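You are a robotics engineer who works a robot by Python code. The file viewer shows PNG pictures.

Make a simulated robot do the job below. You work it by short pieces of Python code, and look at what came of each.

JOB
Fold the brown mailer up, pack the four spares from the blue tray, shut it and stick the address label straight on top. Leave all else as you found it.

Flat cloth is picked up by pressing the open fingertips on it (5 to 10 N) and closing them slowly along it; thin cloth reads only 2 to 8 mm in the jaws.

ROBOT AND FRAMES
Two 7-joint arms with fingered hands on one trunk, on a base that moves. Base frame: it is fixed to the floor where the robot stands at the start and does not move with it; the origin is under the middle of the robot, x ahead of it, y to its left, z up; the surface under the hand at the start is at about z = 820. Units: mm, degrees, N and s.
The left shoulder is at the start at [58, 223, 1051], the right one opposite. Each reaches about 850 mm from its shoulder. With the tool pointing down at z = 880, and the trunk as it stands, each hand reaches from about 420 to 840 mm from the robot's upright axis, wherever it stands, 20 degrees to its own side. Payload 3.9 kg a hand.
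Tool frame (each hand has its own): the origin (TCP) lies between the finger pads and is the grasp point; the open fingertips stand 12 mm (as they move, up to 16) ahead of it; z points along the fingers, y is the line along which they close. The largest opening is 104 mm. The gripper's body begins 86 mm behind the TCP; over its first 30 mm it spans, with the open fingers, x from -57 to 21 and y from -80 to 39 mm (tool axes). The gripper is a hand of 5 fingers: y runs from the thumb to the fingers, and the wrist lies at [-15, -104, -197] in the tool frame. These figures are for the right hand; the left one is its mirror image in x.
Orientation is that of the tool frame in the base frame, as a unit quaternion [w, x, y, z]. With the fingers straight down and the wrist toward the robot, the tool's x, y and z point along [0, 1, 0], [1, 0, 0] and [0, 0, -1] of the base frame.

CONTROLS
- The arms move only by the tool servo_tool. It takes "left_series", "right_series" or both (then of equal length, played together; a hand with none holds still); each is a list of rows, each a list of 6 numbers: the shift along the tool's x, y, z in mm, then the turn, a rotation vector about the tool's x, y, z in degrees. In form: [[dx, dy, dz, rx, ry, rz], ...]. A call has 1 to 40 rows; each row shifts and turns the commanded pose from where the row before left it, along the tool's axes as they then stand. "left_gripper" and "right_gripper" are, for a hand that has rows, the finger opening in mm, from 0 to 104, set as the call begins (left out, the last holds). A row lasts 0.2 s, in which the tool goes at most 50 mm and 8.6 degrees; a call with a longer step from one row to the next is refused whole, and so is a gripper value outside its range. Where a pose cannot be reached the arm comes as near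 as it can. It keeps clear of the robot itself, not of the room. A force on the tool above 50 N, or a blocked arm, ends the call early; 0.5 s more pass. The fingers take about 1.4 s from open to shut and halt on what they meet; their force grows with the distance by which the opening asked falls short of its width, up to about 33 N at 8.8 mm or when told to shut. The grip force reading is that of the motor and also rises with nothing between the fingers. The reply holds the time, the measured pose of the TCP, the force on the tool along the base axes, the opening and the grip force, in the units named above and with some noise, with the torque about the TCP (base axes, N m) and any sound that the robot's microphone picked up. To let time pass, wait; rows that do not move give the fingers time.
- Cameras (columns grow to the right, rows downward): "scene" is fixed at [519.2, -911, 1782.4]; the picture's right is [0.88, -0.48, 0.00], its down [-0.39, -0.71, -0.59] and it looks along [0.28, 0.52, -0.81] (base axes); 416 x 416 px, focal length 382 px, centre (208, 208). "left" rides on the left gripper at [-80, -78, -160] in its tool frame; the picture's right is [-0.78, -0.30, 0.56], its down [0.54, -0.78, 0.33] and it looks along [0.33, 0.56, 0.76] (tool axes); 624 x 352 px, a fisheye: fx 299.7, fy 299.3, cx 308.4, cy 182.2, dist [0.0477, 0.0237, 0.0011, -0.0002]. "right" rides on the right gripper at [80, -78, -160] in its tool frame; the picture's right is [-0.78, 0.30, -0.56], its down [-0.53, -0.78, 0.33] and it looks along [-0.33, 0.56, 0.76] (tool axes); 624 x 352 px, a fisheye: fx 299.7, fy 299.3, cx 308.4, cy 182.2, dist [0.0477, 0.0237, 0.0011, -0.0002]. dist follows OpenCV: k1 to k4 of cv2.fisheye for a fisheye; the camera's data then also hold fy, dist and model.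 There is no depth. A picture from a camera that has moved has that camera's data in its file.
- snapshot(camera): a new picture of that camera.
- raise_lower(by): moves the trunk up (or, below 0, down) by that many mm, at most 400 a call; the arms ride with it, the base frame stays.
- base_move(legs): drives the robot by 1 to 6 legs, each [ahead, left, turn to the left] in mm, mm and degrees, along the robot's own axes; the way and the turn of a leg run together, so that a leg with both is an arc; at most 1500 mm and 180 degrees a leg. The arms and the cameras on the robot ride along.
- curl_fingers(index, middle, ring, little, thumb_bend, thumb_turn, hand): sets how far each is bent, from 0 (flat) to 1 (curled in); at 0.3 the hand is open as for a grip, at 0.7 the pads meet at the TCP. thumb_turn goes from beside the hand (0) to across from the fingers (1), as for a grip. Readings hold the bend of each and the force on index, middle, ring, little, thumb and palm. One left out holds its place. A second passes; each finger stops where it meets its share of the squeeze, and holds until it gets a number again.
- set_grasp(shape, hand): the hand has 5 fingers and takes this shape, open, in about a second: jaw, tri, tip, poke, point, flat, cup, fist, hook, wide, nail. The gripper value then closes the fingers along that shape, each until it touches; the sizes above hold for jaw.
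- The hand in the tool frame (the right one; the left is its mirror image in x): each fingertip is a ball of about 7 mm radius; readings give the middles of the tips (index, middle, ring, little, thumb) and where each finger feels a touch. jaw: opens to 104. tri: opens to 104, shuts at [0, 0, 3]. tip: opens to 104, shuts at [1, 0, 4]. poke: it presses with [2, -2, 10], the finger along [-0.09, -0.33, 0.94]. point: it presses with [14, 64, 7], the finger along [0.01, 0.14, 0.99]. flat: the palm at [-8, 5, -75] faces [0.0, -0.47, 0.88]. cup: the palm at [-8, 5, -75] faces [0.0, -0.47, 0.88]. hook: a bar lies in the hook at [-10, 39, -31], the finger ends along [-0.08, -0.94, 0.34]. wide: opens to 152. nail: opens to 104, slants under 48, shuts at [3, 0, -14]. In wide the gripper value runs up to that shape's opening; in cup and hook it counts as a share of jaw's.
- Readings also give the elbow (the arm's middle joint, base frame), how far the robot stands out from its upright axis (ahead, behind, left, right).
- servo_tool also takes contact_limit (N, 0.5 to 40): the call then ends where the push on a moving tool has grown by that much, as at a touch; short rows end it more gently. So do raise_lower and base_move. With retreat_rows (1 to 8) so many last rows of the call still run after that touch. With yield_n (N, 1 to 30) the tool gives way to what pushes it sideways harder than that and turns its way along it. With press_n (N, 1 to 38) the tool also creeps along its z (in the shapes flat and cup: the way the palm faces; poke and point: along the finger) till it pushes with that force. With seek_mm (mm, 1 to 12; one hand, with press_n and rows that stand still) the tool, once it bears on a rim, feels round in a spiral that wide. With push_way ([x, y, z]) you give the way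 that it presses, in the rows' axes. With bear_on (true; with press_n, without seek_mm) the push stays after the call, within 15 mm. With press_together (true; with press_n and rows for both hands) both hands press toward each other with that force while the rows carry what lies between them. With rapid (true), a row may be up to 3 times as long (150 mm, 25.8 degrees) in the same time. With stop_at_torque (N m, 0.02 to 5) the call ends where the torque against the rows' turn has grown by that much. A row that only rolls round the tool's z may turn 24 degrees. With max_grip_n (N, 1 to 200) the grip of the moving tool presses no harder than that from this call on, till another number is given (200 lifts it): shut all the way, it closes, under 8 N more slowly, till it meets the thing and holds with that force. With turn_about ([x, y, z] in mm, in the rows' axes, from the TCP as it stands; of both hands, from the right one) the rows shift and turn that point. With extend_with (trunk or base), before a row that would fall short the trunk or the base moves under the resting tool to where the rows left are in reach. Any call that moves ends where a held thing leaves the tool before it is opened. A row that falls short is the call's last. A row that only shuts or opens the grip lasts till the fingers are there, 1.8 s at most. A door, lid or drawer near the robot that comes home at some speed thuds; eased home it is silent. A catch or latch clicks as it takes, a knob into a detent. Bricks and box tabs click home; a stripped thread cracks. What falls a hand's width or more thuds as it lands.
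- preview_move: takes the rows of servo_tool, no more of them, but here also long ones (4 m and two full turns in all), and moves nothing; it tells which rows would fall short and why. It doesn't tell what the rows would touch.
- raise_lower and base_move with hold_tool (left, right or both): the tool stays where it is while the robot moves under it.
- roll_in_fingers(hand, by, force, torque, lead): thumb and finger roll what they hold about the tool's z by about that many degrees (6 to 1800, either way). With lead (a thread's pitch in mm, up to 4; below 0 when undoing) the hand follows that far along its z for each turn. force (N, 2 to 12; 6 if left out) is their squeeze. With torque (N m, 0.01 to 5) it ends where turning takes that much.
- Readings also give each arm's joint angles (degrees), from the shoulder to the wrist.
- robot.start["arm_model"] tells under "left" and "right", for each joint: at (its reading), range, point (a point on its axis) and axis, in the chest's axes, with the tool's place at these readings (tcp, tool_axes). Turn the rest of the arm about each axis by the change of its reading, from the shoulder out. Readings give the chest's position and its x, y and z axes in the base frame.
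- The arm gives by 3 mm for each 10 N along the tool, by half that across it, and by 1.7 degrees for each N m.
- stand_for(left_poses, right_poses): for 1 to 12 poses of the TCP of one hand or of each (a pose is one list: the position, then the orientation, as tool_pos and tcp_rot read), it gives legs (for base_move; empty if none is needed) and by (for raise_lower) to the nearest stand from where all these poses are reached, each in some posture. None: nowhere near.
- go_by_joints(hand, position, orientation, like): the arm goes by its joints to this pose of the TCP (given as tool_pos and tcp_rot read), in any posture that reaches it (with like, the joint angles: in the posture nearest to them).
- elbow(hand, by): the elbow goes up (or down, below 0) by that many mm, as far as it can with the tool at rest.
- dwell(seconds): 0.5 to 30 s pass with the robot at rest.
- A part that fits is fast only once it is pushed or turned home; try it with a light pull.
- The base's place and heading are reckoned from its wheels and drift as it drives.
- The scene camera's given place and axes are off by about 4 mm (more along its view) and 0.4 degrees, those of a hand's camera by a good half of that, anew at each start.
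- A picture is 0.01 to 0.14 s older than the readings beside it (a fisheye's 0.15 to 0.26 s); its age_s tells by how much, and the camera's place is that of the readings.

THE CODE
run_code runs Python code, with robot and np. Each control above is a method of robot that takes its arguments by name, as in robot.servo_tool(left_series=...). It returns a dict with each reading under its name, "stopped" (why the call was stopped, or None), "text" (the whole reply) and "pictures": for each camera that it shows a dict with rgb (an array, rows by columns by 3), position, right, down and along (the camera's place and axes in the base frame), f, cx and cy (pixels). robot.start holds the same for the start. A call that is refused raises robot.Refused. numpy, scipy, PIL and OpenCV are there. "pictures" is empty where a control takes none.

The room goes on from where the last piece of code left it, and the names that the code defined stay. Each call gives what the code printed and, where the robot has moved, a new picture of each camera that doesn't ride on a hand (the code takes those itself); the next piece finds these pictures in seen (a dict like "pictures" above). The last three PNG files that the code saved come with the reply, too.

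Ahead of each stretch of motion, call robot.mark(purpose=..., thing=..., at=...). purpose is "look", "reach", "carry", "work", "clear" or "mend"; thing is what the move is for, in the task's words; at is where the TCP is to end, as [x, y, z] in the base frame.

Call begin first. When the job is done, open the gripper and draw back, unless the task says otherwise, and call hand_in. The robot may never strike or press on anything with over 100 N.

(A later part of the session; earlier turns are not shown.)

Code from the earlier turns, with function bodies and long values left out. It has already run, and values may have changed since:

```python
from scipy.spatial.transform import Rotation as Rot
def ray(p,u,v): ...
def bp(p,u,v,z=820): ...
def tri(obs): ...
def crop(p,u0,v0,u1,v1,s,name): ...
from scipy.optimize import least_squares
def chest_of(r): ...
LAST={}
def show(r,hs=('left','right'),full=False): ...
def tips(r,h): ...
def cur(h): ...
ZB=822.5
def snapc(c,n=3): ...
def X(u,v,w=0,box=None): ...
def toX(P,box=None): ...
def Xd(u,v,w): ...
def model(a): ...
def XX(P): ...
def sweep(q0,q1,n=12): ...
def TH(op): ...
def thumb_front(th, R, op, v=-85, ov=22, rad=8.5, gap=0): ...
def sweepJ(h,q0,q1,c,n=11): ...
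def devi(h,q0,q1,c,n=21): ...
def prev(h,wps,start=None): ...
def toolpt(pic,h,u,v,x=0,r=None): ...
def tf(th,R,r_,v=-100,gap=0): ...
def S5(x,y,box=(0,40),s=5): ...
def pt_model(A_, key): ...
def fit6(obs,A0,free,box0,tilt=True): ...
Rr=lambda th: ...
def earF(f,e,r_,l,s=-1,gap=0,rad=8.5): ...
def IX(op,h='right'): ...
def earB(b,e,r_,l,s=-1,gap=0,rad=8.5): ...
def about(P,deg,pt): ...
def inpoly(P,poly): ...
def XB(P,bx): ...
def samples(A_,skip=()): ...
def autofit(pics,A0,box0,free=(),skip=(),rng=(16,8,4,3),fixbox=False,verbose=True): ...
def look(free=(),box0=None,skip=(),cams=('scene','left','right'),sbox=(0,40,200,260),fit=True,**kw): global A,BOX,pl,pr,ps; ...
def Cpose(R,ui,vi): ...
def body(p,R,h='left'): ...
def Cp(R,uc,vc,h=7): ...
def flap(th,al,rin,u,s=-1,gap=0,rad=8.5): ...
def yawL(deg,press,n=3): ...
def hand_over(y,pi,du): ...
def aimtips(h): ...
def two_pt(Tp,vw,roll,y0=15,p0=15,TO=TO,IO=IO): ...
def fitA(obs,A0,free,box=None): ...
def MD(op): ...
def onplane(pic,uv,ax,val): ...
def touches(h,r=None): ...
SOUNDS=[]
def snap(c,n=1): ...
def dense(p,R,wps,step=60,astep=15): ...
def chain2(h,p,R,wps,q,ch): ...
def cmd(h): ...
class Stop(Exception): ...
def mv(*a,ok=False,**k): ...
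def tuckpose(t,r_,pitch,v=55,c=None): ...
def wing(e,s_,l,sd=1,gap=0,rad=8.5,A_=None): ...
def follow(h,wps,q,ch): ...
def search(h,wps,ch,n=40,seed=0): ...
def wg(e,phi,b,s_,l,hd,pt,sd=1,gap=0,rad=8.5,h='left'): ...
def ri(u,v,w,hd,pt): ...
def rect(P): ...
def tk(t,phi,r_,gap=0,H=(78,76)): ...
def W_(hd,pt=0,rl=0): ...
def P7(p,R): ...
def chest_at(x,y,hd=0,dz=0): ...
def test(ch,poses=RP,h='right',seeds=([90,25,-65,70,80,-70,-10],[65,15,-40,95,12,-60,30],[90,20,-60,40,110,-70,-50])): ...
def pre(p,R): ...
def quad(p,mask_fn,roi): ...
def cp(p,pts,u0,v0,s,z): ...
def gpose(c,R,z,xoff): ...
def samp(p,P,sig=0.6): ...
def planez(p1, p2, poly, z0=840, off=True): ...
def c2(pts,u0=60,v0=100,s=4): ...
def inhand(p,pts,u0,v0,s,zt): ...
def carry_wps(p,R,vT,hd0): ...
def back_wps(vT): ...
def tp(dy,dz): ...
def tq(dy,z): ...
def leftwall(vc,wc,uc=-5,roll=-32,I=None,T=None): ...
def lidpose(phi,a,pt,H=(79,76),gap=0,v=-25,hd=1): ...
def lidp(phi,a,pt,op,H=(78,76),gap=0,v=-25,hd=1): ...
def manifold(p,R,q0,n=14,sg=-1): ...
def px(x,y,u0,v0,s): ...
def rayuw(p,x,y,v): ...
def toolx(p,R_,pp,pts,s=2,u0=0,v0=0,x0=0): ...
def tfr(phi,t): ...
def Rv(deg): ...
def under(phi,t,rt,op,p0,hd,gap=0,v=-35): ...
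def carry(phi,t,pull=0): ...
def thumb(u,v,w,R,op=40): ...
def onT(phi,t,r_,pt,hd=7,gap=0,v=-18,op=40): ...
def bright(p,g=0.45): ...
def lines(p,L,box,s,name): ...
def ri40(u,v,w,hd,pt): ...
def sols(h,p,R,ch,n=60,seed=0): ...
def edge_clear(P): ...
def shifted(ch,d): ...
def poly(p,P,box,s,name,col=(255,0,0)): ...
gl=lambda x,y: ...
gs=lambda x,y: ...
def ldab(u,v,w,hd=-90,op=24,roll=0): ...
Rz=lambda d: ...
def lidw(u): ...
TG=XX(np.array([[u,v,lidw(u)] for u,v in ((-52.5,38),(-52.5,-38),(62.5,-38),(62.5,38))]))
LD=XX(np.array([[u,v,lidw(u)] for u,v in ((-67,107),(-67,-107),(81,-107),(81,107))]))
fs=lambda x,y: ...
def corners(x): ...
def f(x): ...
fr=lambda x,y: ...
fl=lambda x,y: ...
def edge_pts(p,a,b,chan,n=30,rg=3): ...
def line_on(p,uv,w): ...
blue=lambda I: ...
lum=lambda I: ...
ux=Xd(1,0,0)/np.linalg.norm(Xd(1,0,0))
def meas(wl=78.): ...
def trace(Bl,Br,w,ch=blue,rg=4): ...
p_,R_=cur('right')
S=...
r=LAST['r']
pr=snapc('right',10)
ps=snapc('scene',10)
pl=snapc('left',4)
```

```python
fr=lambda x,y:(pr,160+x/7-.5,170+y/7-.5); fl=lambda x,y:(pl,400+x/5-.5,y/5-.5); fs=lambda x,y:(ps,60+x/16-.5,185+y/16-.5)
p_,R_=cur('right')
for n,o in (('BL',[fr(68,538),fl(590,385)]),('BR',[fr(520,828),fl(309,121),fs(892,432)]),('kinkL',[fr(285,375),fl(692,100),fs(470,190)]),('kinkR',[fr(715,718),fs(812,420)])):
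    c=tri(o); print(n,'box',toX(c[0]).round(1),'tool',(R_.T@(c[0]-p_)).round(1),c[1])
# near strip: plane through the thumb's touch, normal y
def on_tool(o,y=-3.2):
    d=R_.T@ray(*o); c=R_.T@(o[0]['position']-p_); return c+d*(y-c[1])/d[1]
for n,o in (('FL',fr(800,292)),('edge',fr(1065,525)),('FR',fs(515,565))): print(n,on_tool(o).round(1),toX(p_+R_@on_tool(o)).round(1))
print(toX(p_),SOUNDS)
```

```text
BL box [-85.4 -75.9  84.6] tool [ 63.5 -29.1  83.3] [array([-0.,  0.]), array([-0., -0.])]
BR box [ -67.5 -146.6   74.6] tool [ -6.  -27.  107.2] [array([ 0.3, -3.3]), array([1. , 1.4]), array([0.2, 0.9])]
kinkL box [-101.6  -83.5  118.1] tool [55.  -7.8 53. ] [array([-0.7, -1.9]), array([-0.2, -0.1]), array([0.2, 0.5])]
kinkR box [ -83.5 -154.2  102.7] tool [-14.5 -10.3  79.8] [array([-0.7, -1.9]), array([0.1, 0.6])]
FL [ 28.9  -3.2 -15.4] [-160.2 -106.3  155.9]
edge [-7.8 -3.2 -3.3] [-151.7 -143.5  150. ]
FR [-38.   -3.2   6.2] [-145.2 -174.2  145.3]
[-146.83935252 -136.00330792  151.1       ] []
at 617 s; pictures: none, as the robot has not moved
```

```python
un=lambda v:v/np.linalg.norm(v)
def Rlab(ang,slope=22):
    a=np.radians(ang); s=np.radians(slope)
    Tt=np.c_[[np.cos(a),0,-np.sin(a)],[0,1,0],[np.sin(a),0,np.cos(a)]]
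    Wb=np.c_[un(Xd(0,1,0)),un(Xd(np.sin(s),0,np.cos(s))),un(Xd(np.cos(s),0,-np.sin(s)))]
    return Wb@Tt.T
r=LAST['r']; ch=chest_of(r); q0=np.array(r['right_joint angles'])
for sl in (22,26):
    RN=Rlab(18.3,sl); p_,R_=cur('right')
    S=[(p_+[5,5,25],R_),(X(-75,-55,172),Rot.from_matrix([R_,RN]).mean().as_matrix()),(X(-16,4,158),RN),(X(-35,4,116),RN)]
    prev('right',S); chain2('right',p_,R_,S,q0,ch)
print(RN.round(2),toX(X(-35,4,116)+RN@np.array([80,-78,-160.])).round(),toX(X(-35,4,116)+RN@np.array([-15,-104,-197.])).round())
```

```text
every row is in reach
right fingertips at the last pose, as now bent (base frame): [[587.0, -73.0, 943.0], [588.0, -91.0, 947.0], [581.0, -107.0, 948.0], [571.0, -121.0, 954.0], [579.0, -82.0, 925.0]]
0 [ 517. -240.  999.] [  67   11  -76  130  -38 -107   61] 0.0 0.0 elb [ 445. -538.  885.] wr [ 302. -300. 1005.]
1 [ 560. -148.  994.] [  72   -3  -78  102  -42 -103   65] 0.0 0.0 elb [ 437. -458.  905.] wr [ 339. -183.  986.]
2 [602. -75. 980.] [ 75 -17 -80  71 -45 -96  74] 0.0 0.0 elb [ 408. -386.  927.] wr [380. -86. 956.]
3 [583. -80. 938.] [ 70 -16 -84  72 -48 -99  76] 0.0 0.0 elb [ 398. -391.  904.] wr [361. -91. 914.]
every row is in reach
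right fingertips at the last pose, as now bent (base frame): [[588.0, -73.0, 942.0], [588.0, -91.0, 946.0], [582.0, -107.0, 948.0], [572.0, -121.0, 956.0], [578.0, -83.0, 925.0]]
0 [ 517. -240.  999.] [  67   11  -76  130  -38 -107   61] 0.0 0.0 elb [ 445. -538.  885.] wr [ 302. -300. 1005.]
1 [ 560. -148.  994.] [  72   -3  -77  103  -40 -103   64] 0.0 0.0 elb [ 437. -456.  906.] wr [ 339. -183.  994.]
2 [602. -75. 980.] [ 75 -17 -78  72 -42 -96  71] 0.0 0.0 elb [ 408. -385.  930.] wr [379. -86. 971.]
3 [583. -80. 938.] [ 71 -16 -82  73 -44 -99  74] 0.0 0.0 elb [ 400. -391.  906.] wr [360. -91. 929.]
[[ 0.03  0.42  0.91]
 [ 0.99  0.11 -0.08]
 [-0.14  0.9  -0.42]] [-183.  130.  101.] [-253.   52.  107.]
at 617 s; pictures: scene
```

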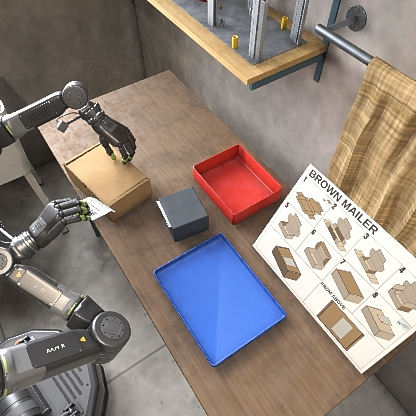

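```python
p_,R_=cur('right')
robot.mark(purpose='mend',thing='address label, pinched again',at=p_.round().tolist())
r=show(robot.servo_tool(right_series=[[0.]*6]*4,right_gripper=0,max_grip_n=9),('right',))
ff=r['right_finger forces']
if ff[4]>3:
    pL,RL_=cur('left')
    robot.mark(purpose='mend',thing='address label, back over the lid',at=X(-16,4,160).round().tolist())
    mv(right=[(p_+Xd(2,2,14),R_,2),(p_+Xd(6,6,30),R_,2)],left=[(pL+[0,0,8],RL_),ldab(55,35,118,-73),ldab(55,80,125,-66)+(2,)],start={'left':cmd('left')},ok=True)
print(LAST['r'].get('right_touch'))
pr=snapc('right',6); pl=snapc('left',6); ps=snapc('scene',6)
poly(pl,[TG,LD],(250,0,624,352),3,'l.png'); crop(bright(pr,0.7),120,160,370,330,5,'r.png'); poly(ps,[TG,LD],(55,130,165,230),10,'s.png')
```

```text
t 618.8 stopped: None
  right pos [ 512.3 -244.7  973.7] B [-257.4 -294.1  151.2] F [0.0, -0.3, 0.5] T [0.0, 0.06, 0.01] w 0.0 ff [4.5, 1.8, 0.0, 0.1, 5.4, 0.0] q [65, 12, -79, 131, -42, -108, 63] elb [439.2, -548.1, 871.6]
  extra {'left_mean force': [-1.59, 0.09, 7.04], 'left_still pressing with': 8, 'left_touch': [[-9.4, 18.0, 12.4], [12.9, 16.0, 11.1], None, None, [-3.9, -16.7, 11.1]], 'right_mean force': [-0.14, 0.06, 0.11], 'right_touch': [[5.4, -1.7, 2.5], [-12.0, -0.4, 3.1], None, None, [0.3, -1.2, 3.4]], "right joints allow a turn about the tool's z of": [60.0, -280.0], 'stops so far': 1}
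cmd offset left [-0.   1.1 -5.5  0.5 -0.1  0.2]
t 620.1 stopped: None
  left pos [653.1  20.5 950.5] B [-93.7 -42.4 128. ] F [0.0, 0.6, -0.4] T [0.01, 0.02, 0.0] w 24.2 ff [0.1, 0.1, 0.0, 0.0, 0.0, 0.1] q [98, 32, -63, 51, 97, -79, -39] elb [293.2, 93.4, 1054.6]
  right pos [ 515.4 -238.1 1003.1] B [-253.7 -287.8  180.6] F [0.3, -0.5, 0.7] T [0.0, 0.01, 0.02] w 0.0 ff [4.6, 1.9, 0.1, 0.0, 5.7, 0.0] q [65, 9, -73, 131, -40, -107, 57] elb [435.7, -528.7, 869.7]
  extra {'right_touch': [[4.5, -1.2, 3.0], [-12.4, 0.3, 3.3], None, None, [-0.4, -1.3, 3.3]], "left joints allow a turn about the tool's z of": [20.0, -150.0], "right joints allow a turn about the tool's z of": [50.0, -310.0], 'stops so far': 1}
   err left [ 0.4  1.7 -0.5] 0.9
   err right [-0.7 -0.9 -0.5] 0.1
[[4.5, -1.2, 3.0], [-12.4, 0.3, 3.3], None, None, [-0.4, -1.3, 3.3]]
at 620 s; pictures: scene, l.png, r.png, s.png
```

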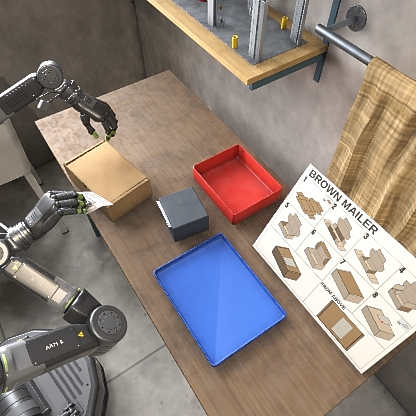

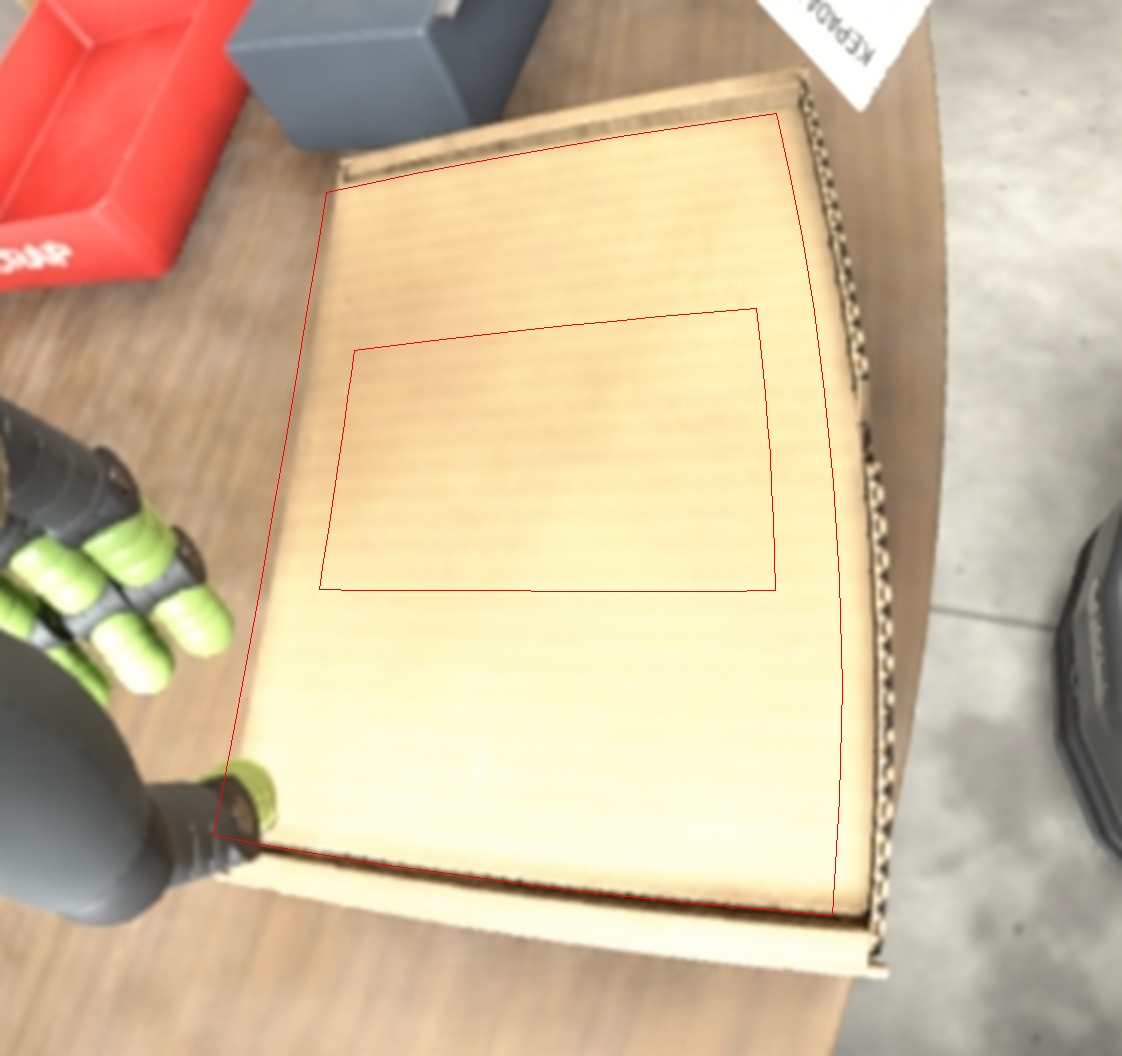

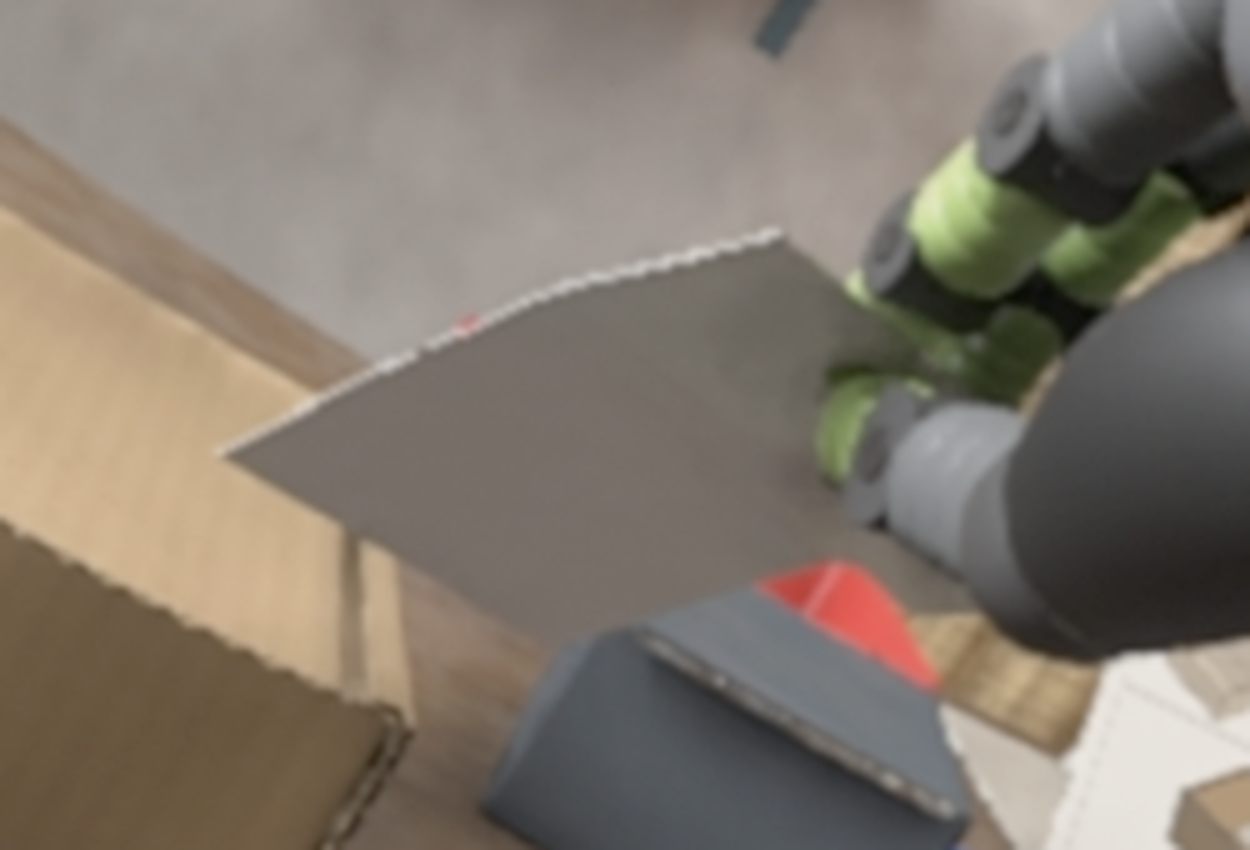

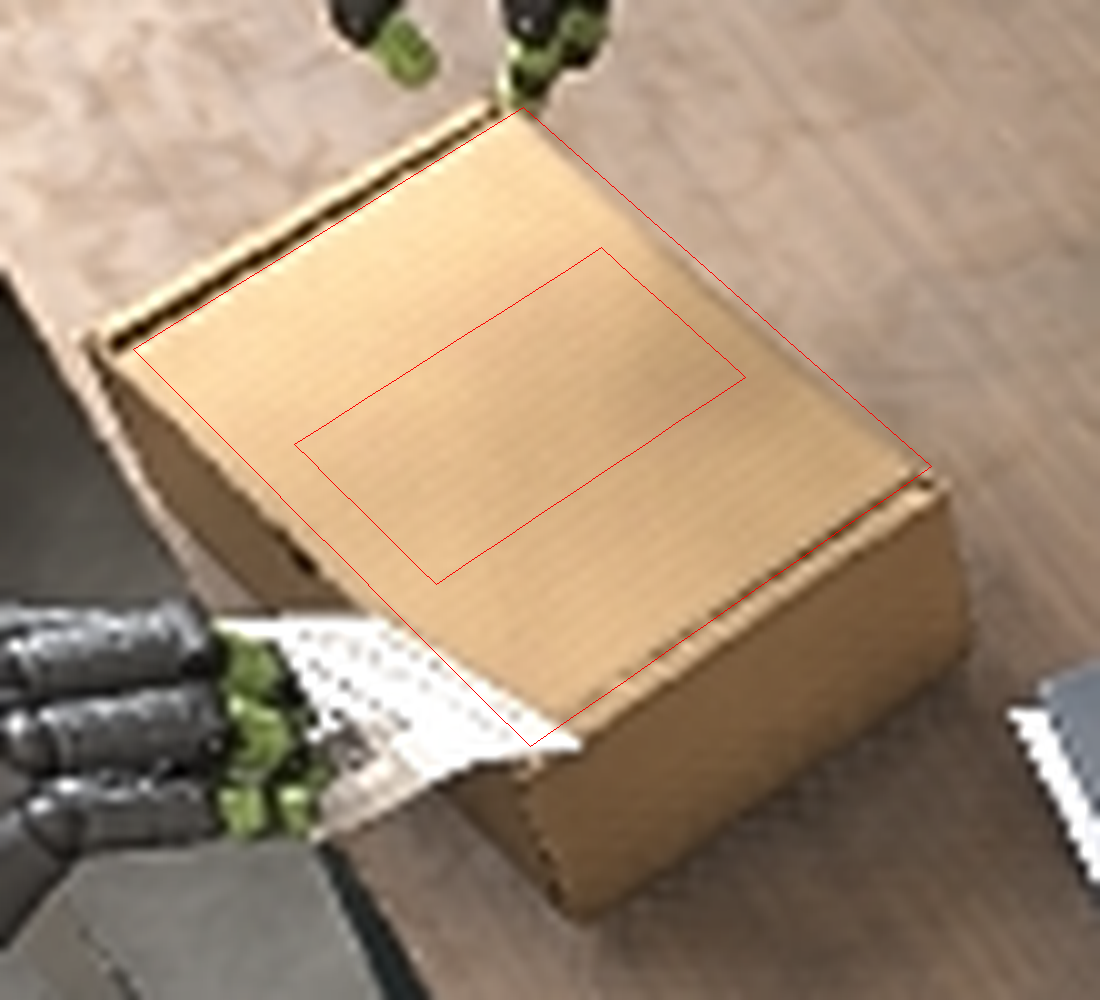

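```python
p_,R_=cur('right'); RN=Rlab(18.3,22)
S=[(X(-75,-55,174),Rot.from_matrix([R_,RN]).mean().as_matrix()),(X(-30,-2,165),RN),(X(-22,4,156),RN,2)]
mv(right=S,step=35,ok=True)
print(LAST['r'].get('right_touch'),toX(cur('right')[0]).round(1))
pr=snapc('right',6); pl=snapc('left',8); ps=snapc('scene',6)
lidw=lambda u:76.+(u+74)*2.5/150
TG=XX(np.array([[u,v,lidw(u)] for u,v in ((-56.5,38),(-56.5,-38),(58.5,-38),(58.5,38))]))
LD=XX(np.array([[u,v,lidw(u)] for u,v in ((-74,107),(-74,-107),(76,-107),(76,107))]))
poly(pl,[TG,LD],(250,0,624,352),3,'l.png'); poly(bright(pr,0.7),[TG,LD],(120,160,370,330),5,'r.png'); poly(ps,[TG,LD],(55,125,165,225),10,'s.png')
```

```text
t 622.9 stopped: None
  right pos [592.9 -78.1 977.7] B [-162.4 -135.3  155.2] F [0.6, -1.1, -1.2] T [-0.01, -0.02, 0.0] w 0.0 ff [4.8, 1.9, 0.0, 0.1, 6.2, 0.0] q [76, -16, -83, 74, -44, -99, 74] elb [414.9, -389.0, 931.1]
  extra {'right_touch': [[5.0, -1.5, 3.0], [-12.6, 0.0, 2.1], None, None, [-0.1, -1.2, 2.1]], "right joints allow a turn about the tool's z of": [20.0, -170.0], 'stops so far': 1}
   err right [-3.1 -1.2 -0.8] 0.3
[[5.0, -1.5, 3.0], [-12.6, 0.0, 2.1], None, None, [-0.1, -1.2, 2.1]] [-25.3   3.7 155.2]
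at 623 s; pictures: scene, l.png, r.png, s.png
```

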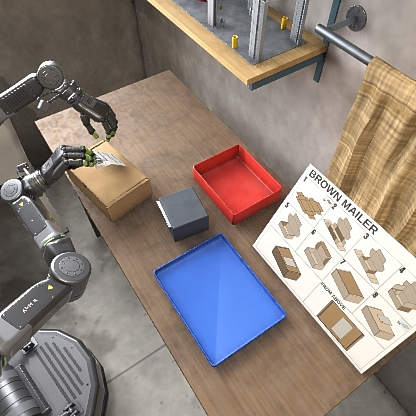

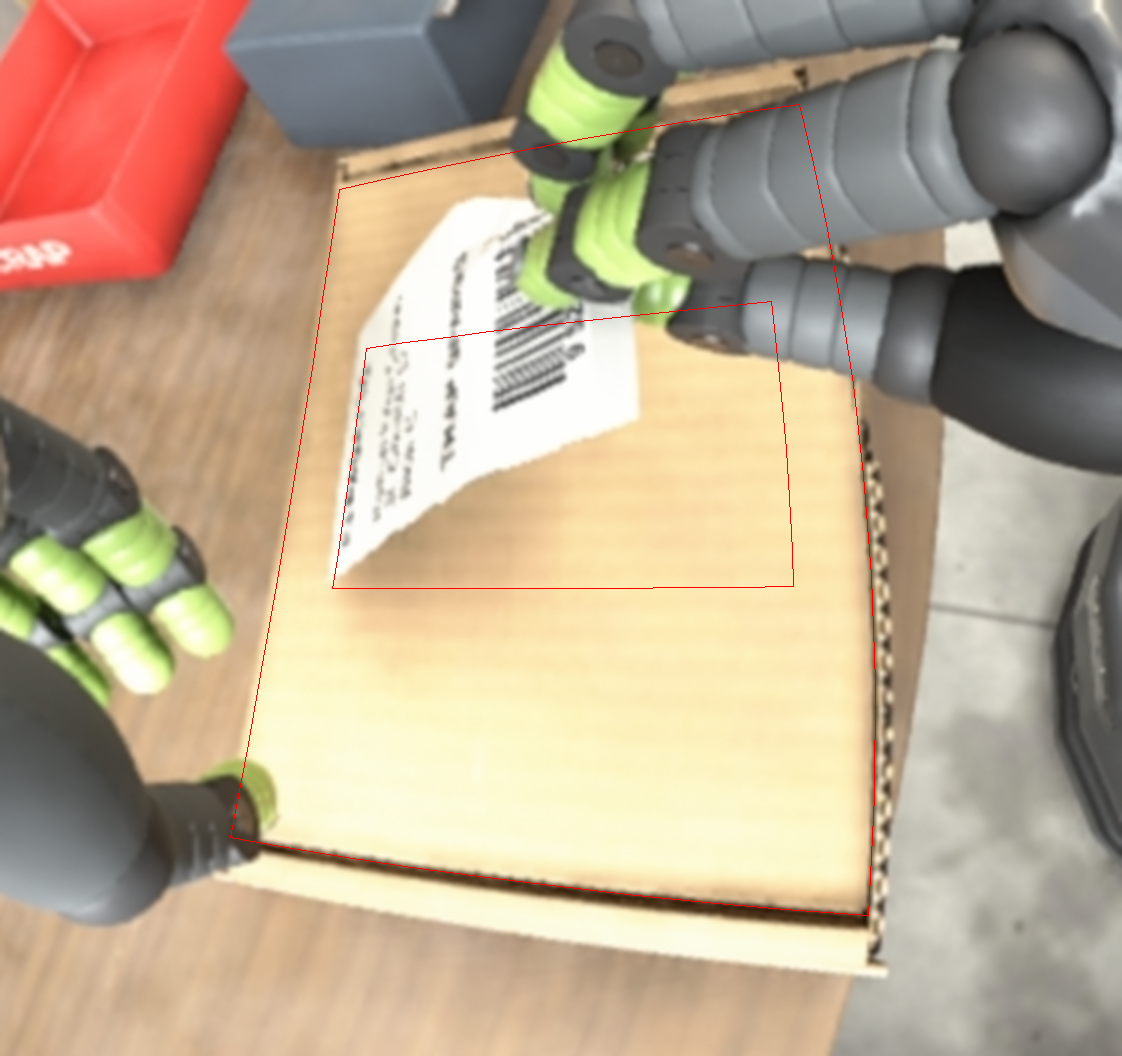

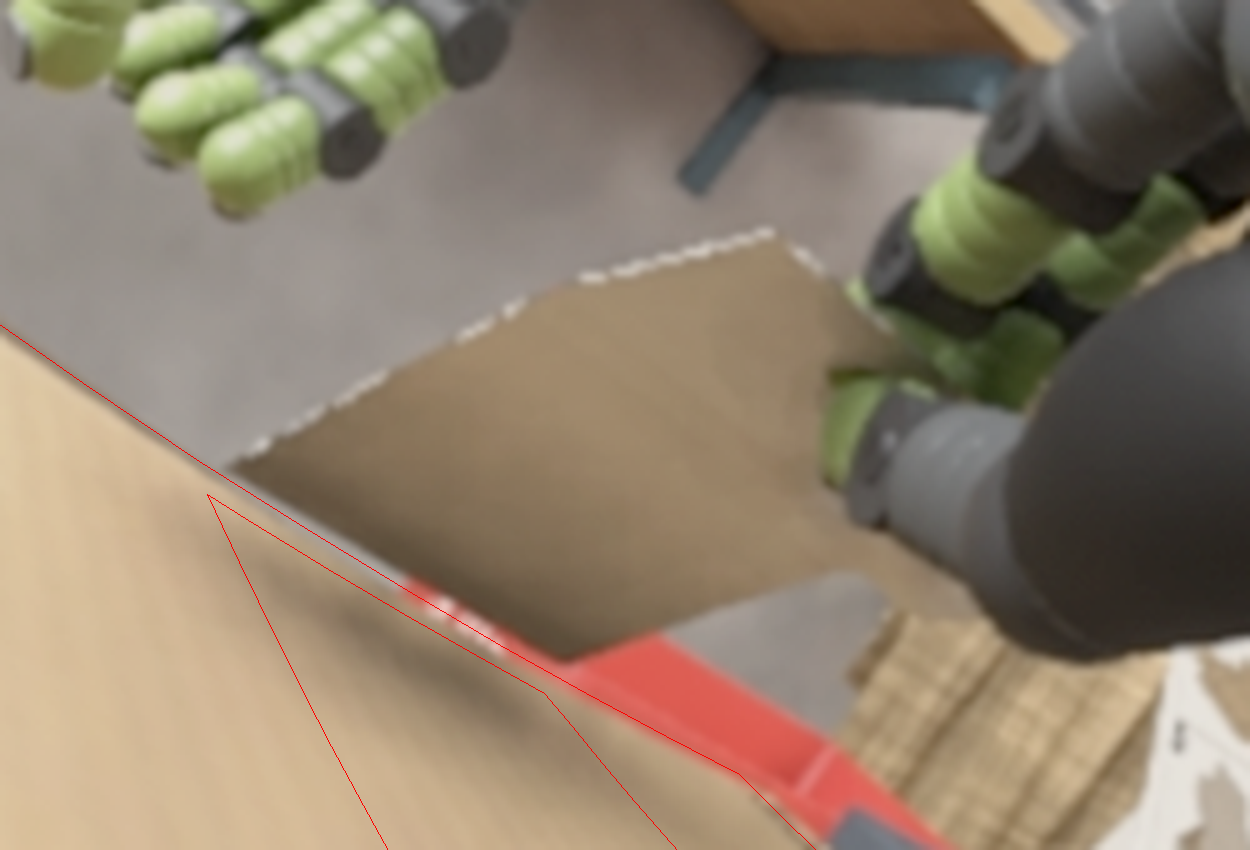

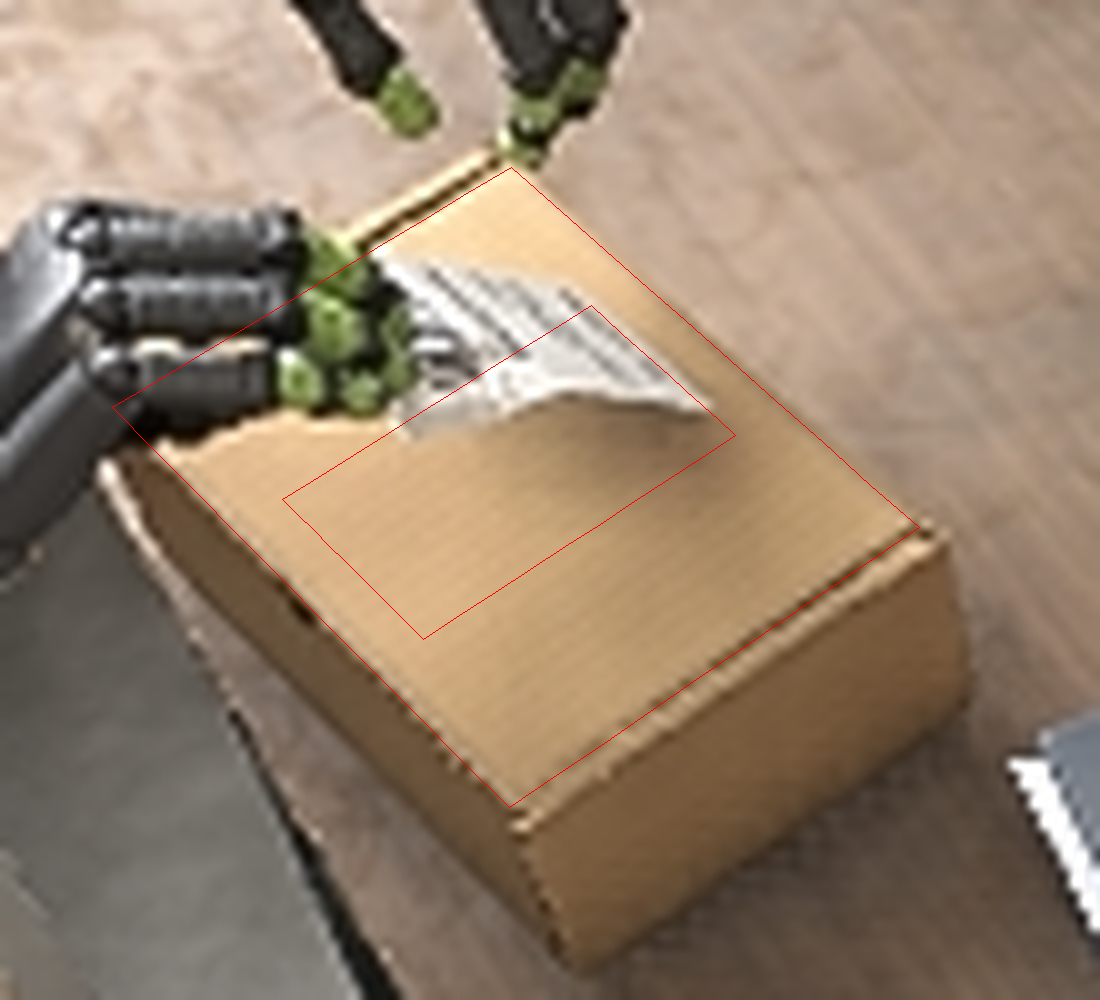

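```python
fr=lambda x,y:(pr,120+x/5-.5,160+y/5-.5); fl=lambda x,y:(pl,250+x/3-.5,y/3-.5); fs=lambda x,y:(ps,55+x/10-.5,125+y/10-.5)
OBS=[('FL',fr(775,232)),('BL',fr(228,467)),('BR',fr(565,662)),('BL',fl(331,582)),('FL',fl(639,419)),('BR',fl(360,334)),('BR',fs(716,412)),('FR',fs(412,440))]
s=least_squares(f,[-33,0,158,56,0,85,0,0,76.]); print(s.x.round(1),s.fun.round(1))
w_=s.x[5]; Bl=toX(bp(*fl(331,582),ZB+w_)); Br=toX(bp(*fl(360,334),ZB+w_)); print(Bl.round(1),Br.round(1))
print('far',trace(Bl,Br,w_,rg=3))
Fl=toX(bp(*fl(639,415),ZB+s.x[2])); Fr=toX(bp(*fl(632,325),ZB+s.x[2])); print('near',trace(Fl,Fr,s.x[2],rg=3))
print('lid back',trace((76,75,78.5),(76,-100,78.5),78.5,lum)); print('lid left',trace((-65,107,76),(55,107,78),77,lum))
cam=toX(pr['position'])
for d in (ray(*fr(228,467)),ray(*fr(565,662))):
    db=toX(pr['position']+d)-cam; print((cam+db*(s.x[3]-cam[0])/db[0]).round(1))
```

```text
[-3.230e+01  9.000e-01  1.557e+02  5.650e+01  7.000e-01  8.520e+01
 -1.000e-01 -2.000e-01  7.550e+01] [ 1.6  0.8  0.9 -0.7  0.5  0.7 -0.9 -0.   0.3  1.6  0.8  1.   1.2  1.4
  2.3 -3.9  0.4 -0.3]
[55.7 38.5 85.2] [ 57.4 -38.4  85.2]
far (array([57.2, -0.1, 85.2]), np.float64(1.15), 30, np.float64(0.79))
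near (array([-31.9,  28.7, 155.7]), np.float64(1.91), 30, np.float64(0.04))
lid back (array([ 77.4, -12.8,  78.5]), np.float64(-0.47), 30, np.float64(0.21))
lid left (array([  1.4, 107. ,  77. ]), np.float64(0.92), 22, np.float64(1.04))
[56.5 38.7 84.1]
[ 56.5 -36.2  85.7]
at 623 s; pictures: none, as the robot has not moved
```

```python
p_,R_=cur('right'); b=toX(p_)
RQ=Rz(-1.4)@Rot.from_rotvec(np.radians(0.8)*ux).as_matrix()@R_
vv=b[1]+0.3
S=[(X(-24,vv,149),RQ,2),(X(-26,vv,140),RQ),(X(-31,vv,130),RQ),(X(-35,vv,121),RQ),(X(-37.5,vv,114.5),RQ)]
robot.mark(purpose='carry',thing='address label',at=S[-1][0].round().tolist())
mv(right=S,contact_limit=3,ok=True)
print(LAST['r'].get('right_touch'),toX(cur('right')[0]).round(1))
pr=snapc('right',6); pl=snapc('left',8)
print('far',trace((62,38,78),(62,-38,78),78,rg=6))
print('near',trace((-44,37,119),(-44,15,119),119,rg=6))
print('lid back',trace((77,75,78.5),(77,-100,78.5),78.5,lum))
poly(pl,[TG,LD],(310,50,560,330),4,'l.png'); poly(bright(pr,0.7),[],(120,150,370,320),5,'r.png')
```

```text
t 625.3 stopped: None
  right pos [581.8 -80.  936.1] B [-173.6 -136.2  113.6] F [-0.1, 0.2, -1.4] T [-0.01, 0.02, -0.01] w 0.0 ff [4.7, 1.9, 0.1, 0.1, 6.2, 0.0] q [72, -17, -86, 72, -46, -102, 78] elb [401.2, -387.1, 911.4]
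  extra {'right_touch': [[5.5, -2.6, 3.2], [-11.6, -0.5, 0.9], None, None, [0.1, -2.7, 3.2]], "right joints allow a turn about the tool's z of": [10.0, -170.0], 'stops so far': 1}
   err right [ 0.7  1.  -0.9] 0.5
[[5.5, -2.6, 3.2], [-11.6, -0.5, 0.9], None, None, [0.1, -2.7, 3.2]] [-36.5   4.8 113.6]
far (array([63.7, -0.8, 78. ]), np.float64(1.43), 29, np.float64(2.16))
near (array([-43.4,  26.6, 119. ]), np.float64(4.34), 28, np.float64(0.67))
lid back (array([ 77.5, -12.6,  78.5]), np.float64(-0.43), 30, np.float64(0.17))
at 625 s; pictures: scene, l.png, r.png
```

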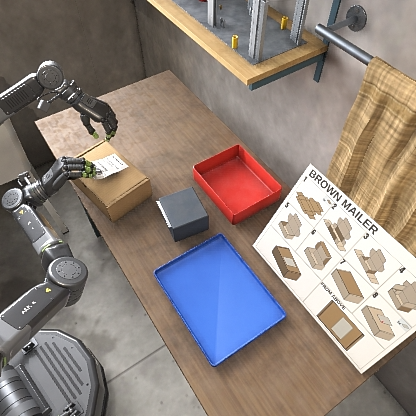

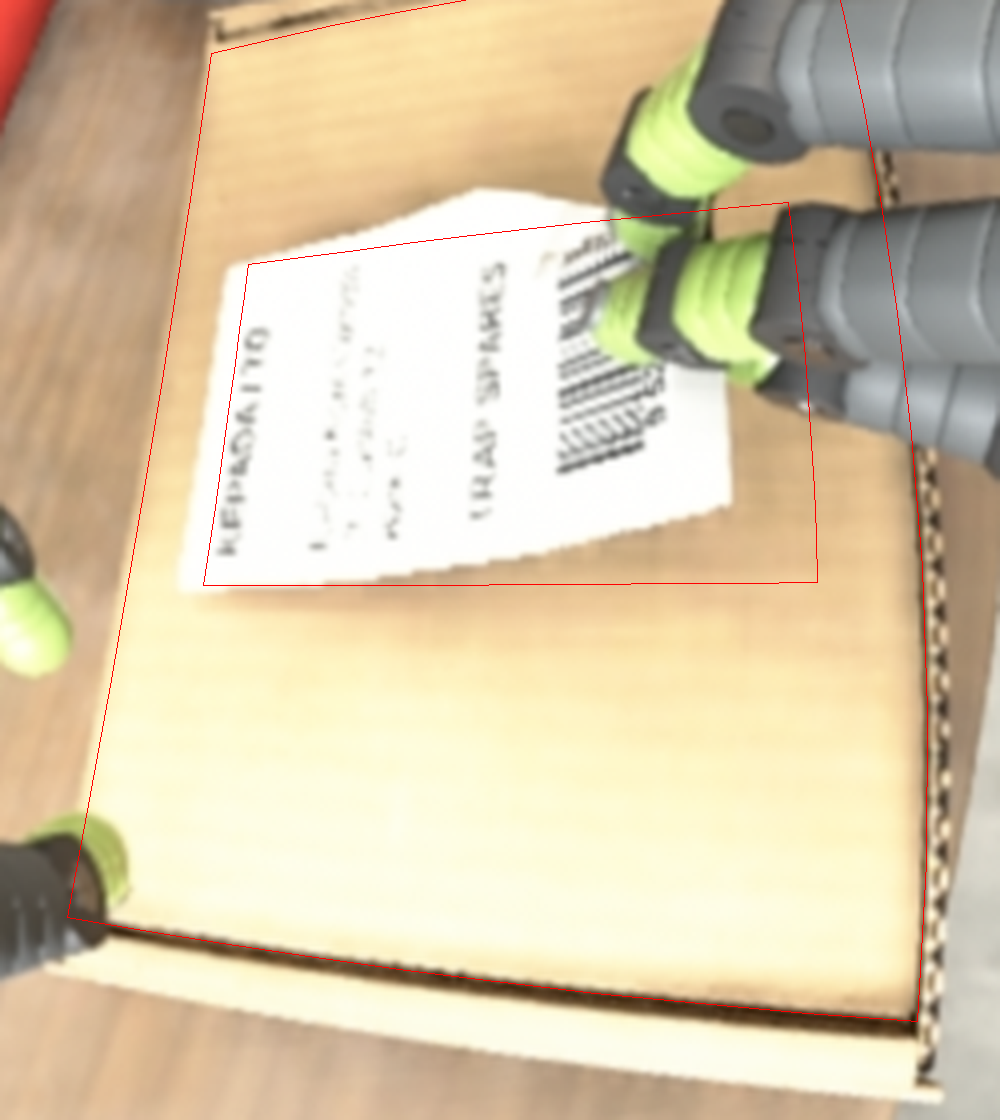

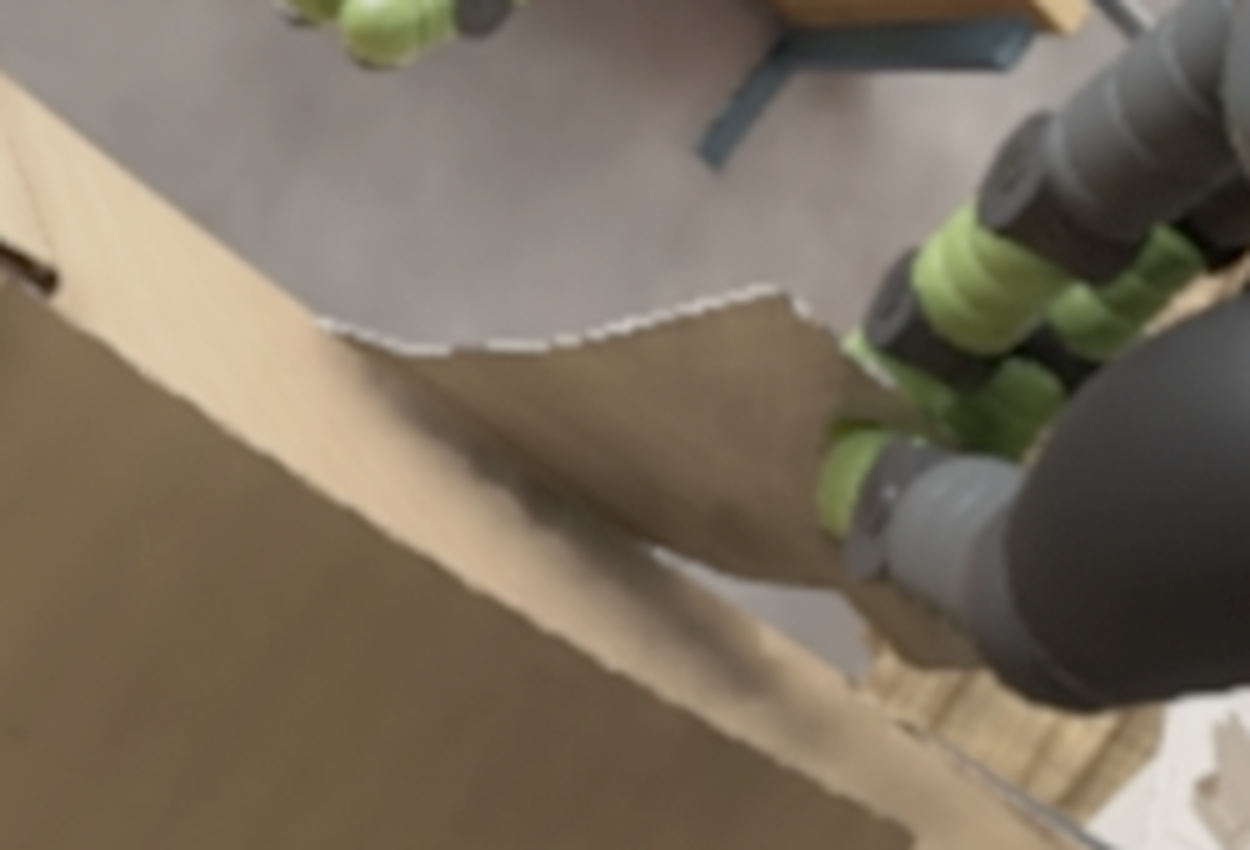

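```python
fc=trace((64.3,39,78),(64.3,-37,78),78,rg=2.5); print('far',fc)
dy=float(np.clip(-(fc[1]+0.3),-1.5,1.5)); dy=dy if abs(dy)>0.5 else 0; print(dy)
p_,R_=cur('right')
S=[ldab(46,25,114,-75),ldab(44,0,99,-78)+(2,),ldab(44,0,91,-78)]
robot.mark(purpose='work',thing='far end of the address label',at=ldab(44,0,85,-78)[0].round().tolist())
mv(left=S,right=[(p_+Xd(-3,-1.2-dy*1.0,0),Rz(dy)@R_,2)])
r=show(robot.servo_tool(left_series=[[0.]*6]*8,press_n=10,bear_on=True))
print(toX(tips(r,'left')).round(1).tolist(),touches('left'),toX(cur('right')[0]).round(1))
pr=snapc('right',4); pl=snapc('left',6); ps=snapc('scene',4)
poly(pl,[TG,LD],(250,100,574,352),4,'l.png'); poly(bright(pr,0.7),[],(120,150,370,320),5,'r.png'); poly(ps,[TG,LD],(55,125,165,225),10,'s.png')
```

```text
far (array([64.5,  1. , 78. ]), np.float64(-0.77), 30, np.float64(0.11))
0
t 626.8 stopped: None
  left pos [662.9 -63.5 914.8] B [ -91.4 -126.9   92.3] F [-0.7, -0.8, 0.3] T [0.02, 0.0, -0.01] w 24.2 ff [0.1, 0.1, 0.1, 0.0, 0.0, 0.1] q [95, 25, -65, 52, 98, -78, -44] elb [314.5, 59.9, 1039.6]
  right pos [577.3 -81.4 937.1] B [-178.2 -137.2  114.6] F [-0.7, -0.3, 0.3] T [0.0, 0.02, 0.02] w 0.0 ff [5.2, 2.0, 0.0, 0.0, 6.5, 0.0] q [72, -17, -86, 73, -46, -102, 77] elb [400.5, -387.6, 908.8]
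  extra {'right_touch': [[5.6, -1.8, 3.7], [-11.8, -1.2, 1.0], None, None, [-0.7, -1.8, 2.7]], "left joints allow a turn about the tool's z of": [20.0, -160.0], "right joints allow a turn about the tool's z of": [10.0, -170.0], 'stops so far': 1}
   err left [-0.4 -1.7 -2.2] 0.4
   err right [-1.9  0.5  1. ] 0.0
t 628.7 stopped: None
  left pos [661.6 -62.6 913.2] B [ -92.6 -125.9   90.7] F [-1.5, 1.0, 9.5] T [0.18, 0.16, 0.02] w 25.2 ff [0.0, 0.1, 0.1, 0.0, 9.2, 0.0] q [95, 25, -65, 52, 98, -78, -44] elb [316.5, 57.2, 1038.7]
  right pos [577.1 -81.7 937.1] B [-178.4 -137.4  114.6] F [0.2, -0.2, -0.3] T [0.0, -0.04, -0.03] w 0.0 ff [5.3, 2.1, 0.1, 0.1, 7.5, 0.0] q [72, -17, -86, 72, -46, -102, 78] elb [402.5, -387.0, 908.7]
  extra {'left_mean force': [-0.98, 1.07, 8.8], 'left_still pressing with': 10, 'left_touch': [None, None, None, None, [-3.3, -24.0, 12.5]], 'right_mean force': [0.29, 0.17, -0.25], 'right_touch': [[6.1, -2.2, 3.3], [-12.3, 1.2, 1.7], None, None, [0.1, -1.3, 3.3]], "left joints allow a turn about the tool's z of": [20.0, -160.0], 'stops so far': 1}
[[46.2, -18.7, 87.1], [62.1, -13.0, 87.2], [77.7, -6.9, 90.6], [92.4, -4.1, 102.8], [37.6, 19.0, 87.5]] [None, None, None, None, [33.3, 21.7, 77.8]] [-41.5   4.3 114.6]
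at 629 s; pictures: scene, l.png, r.png, s.png
```

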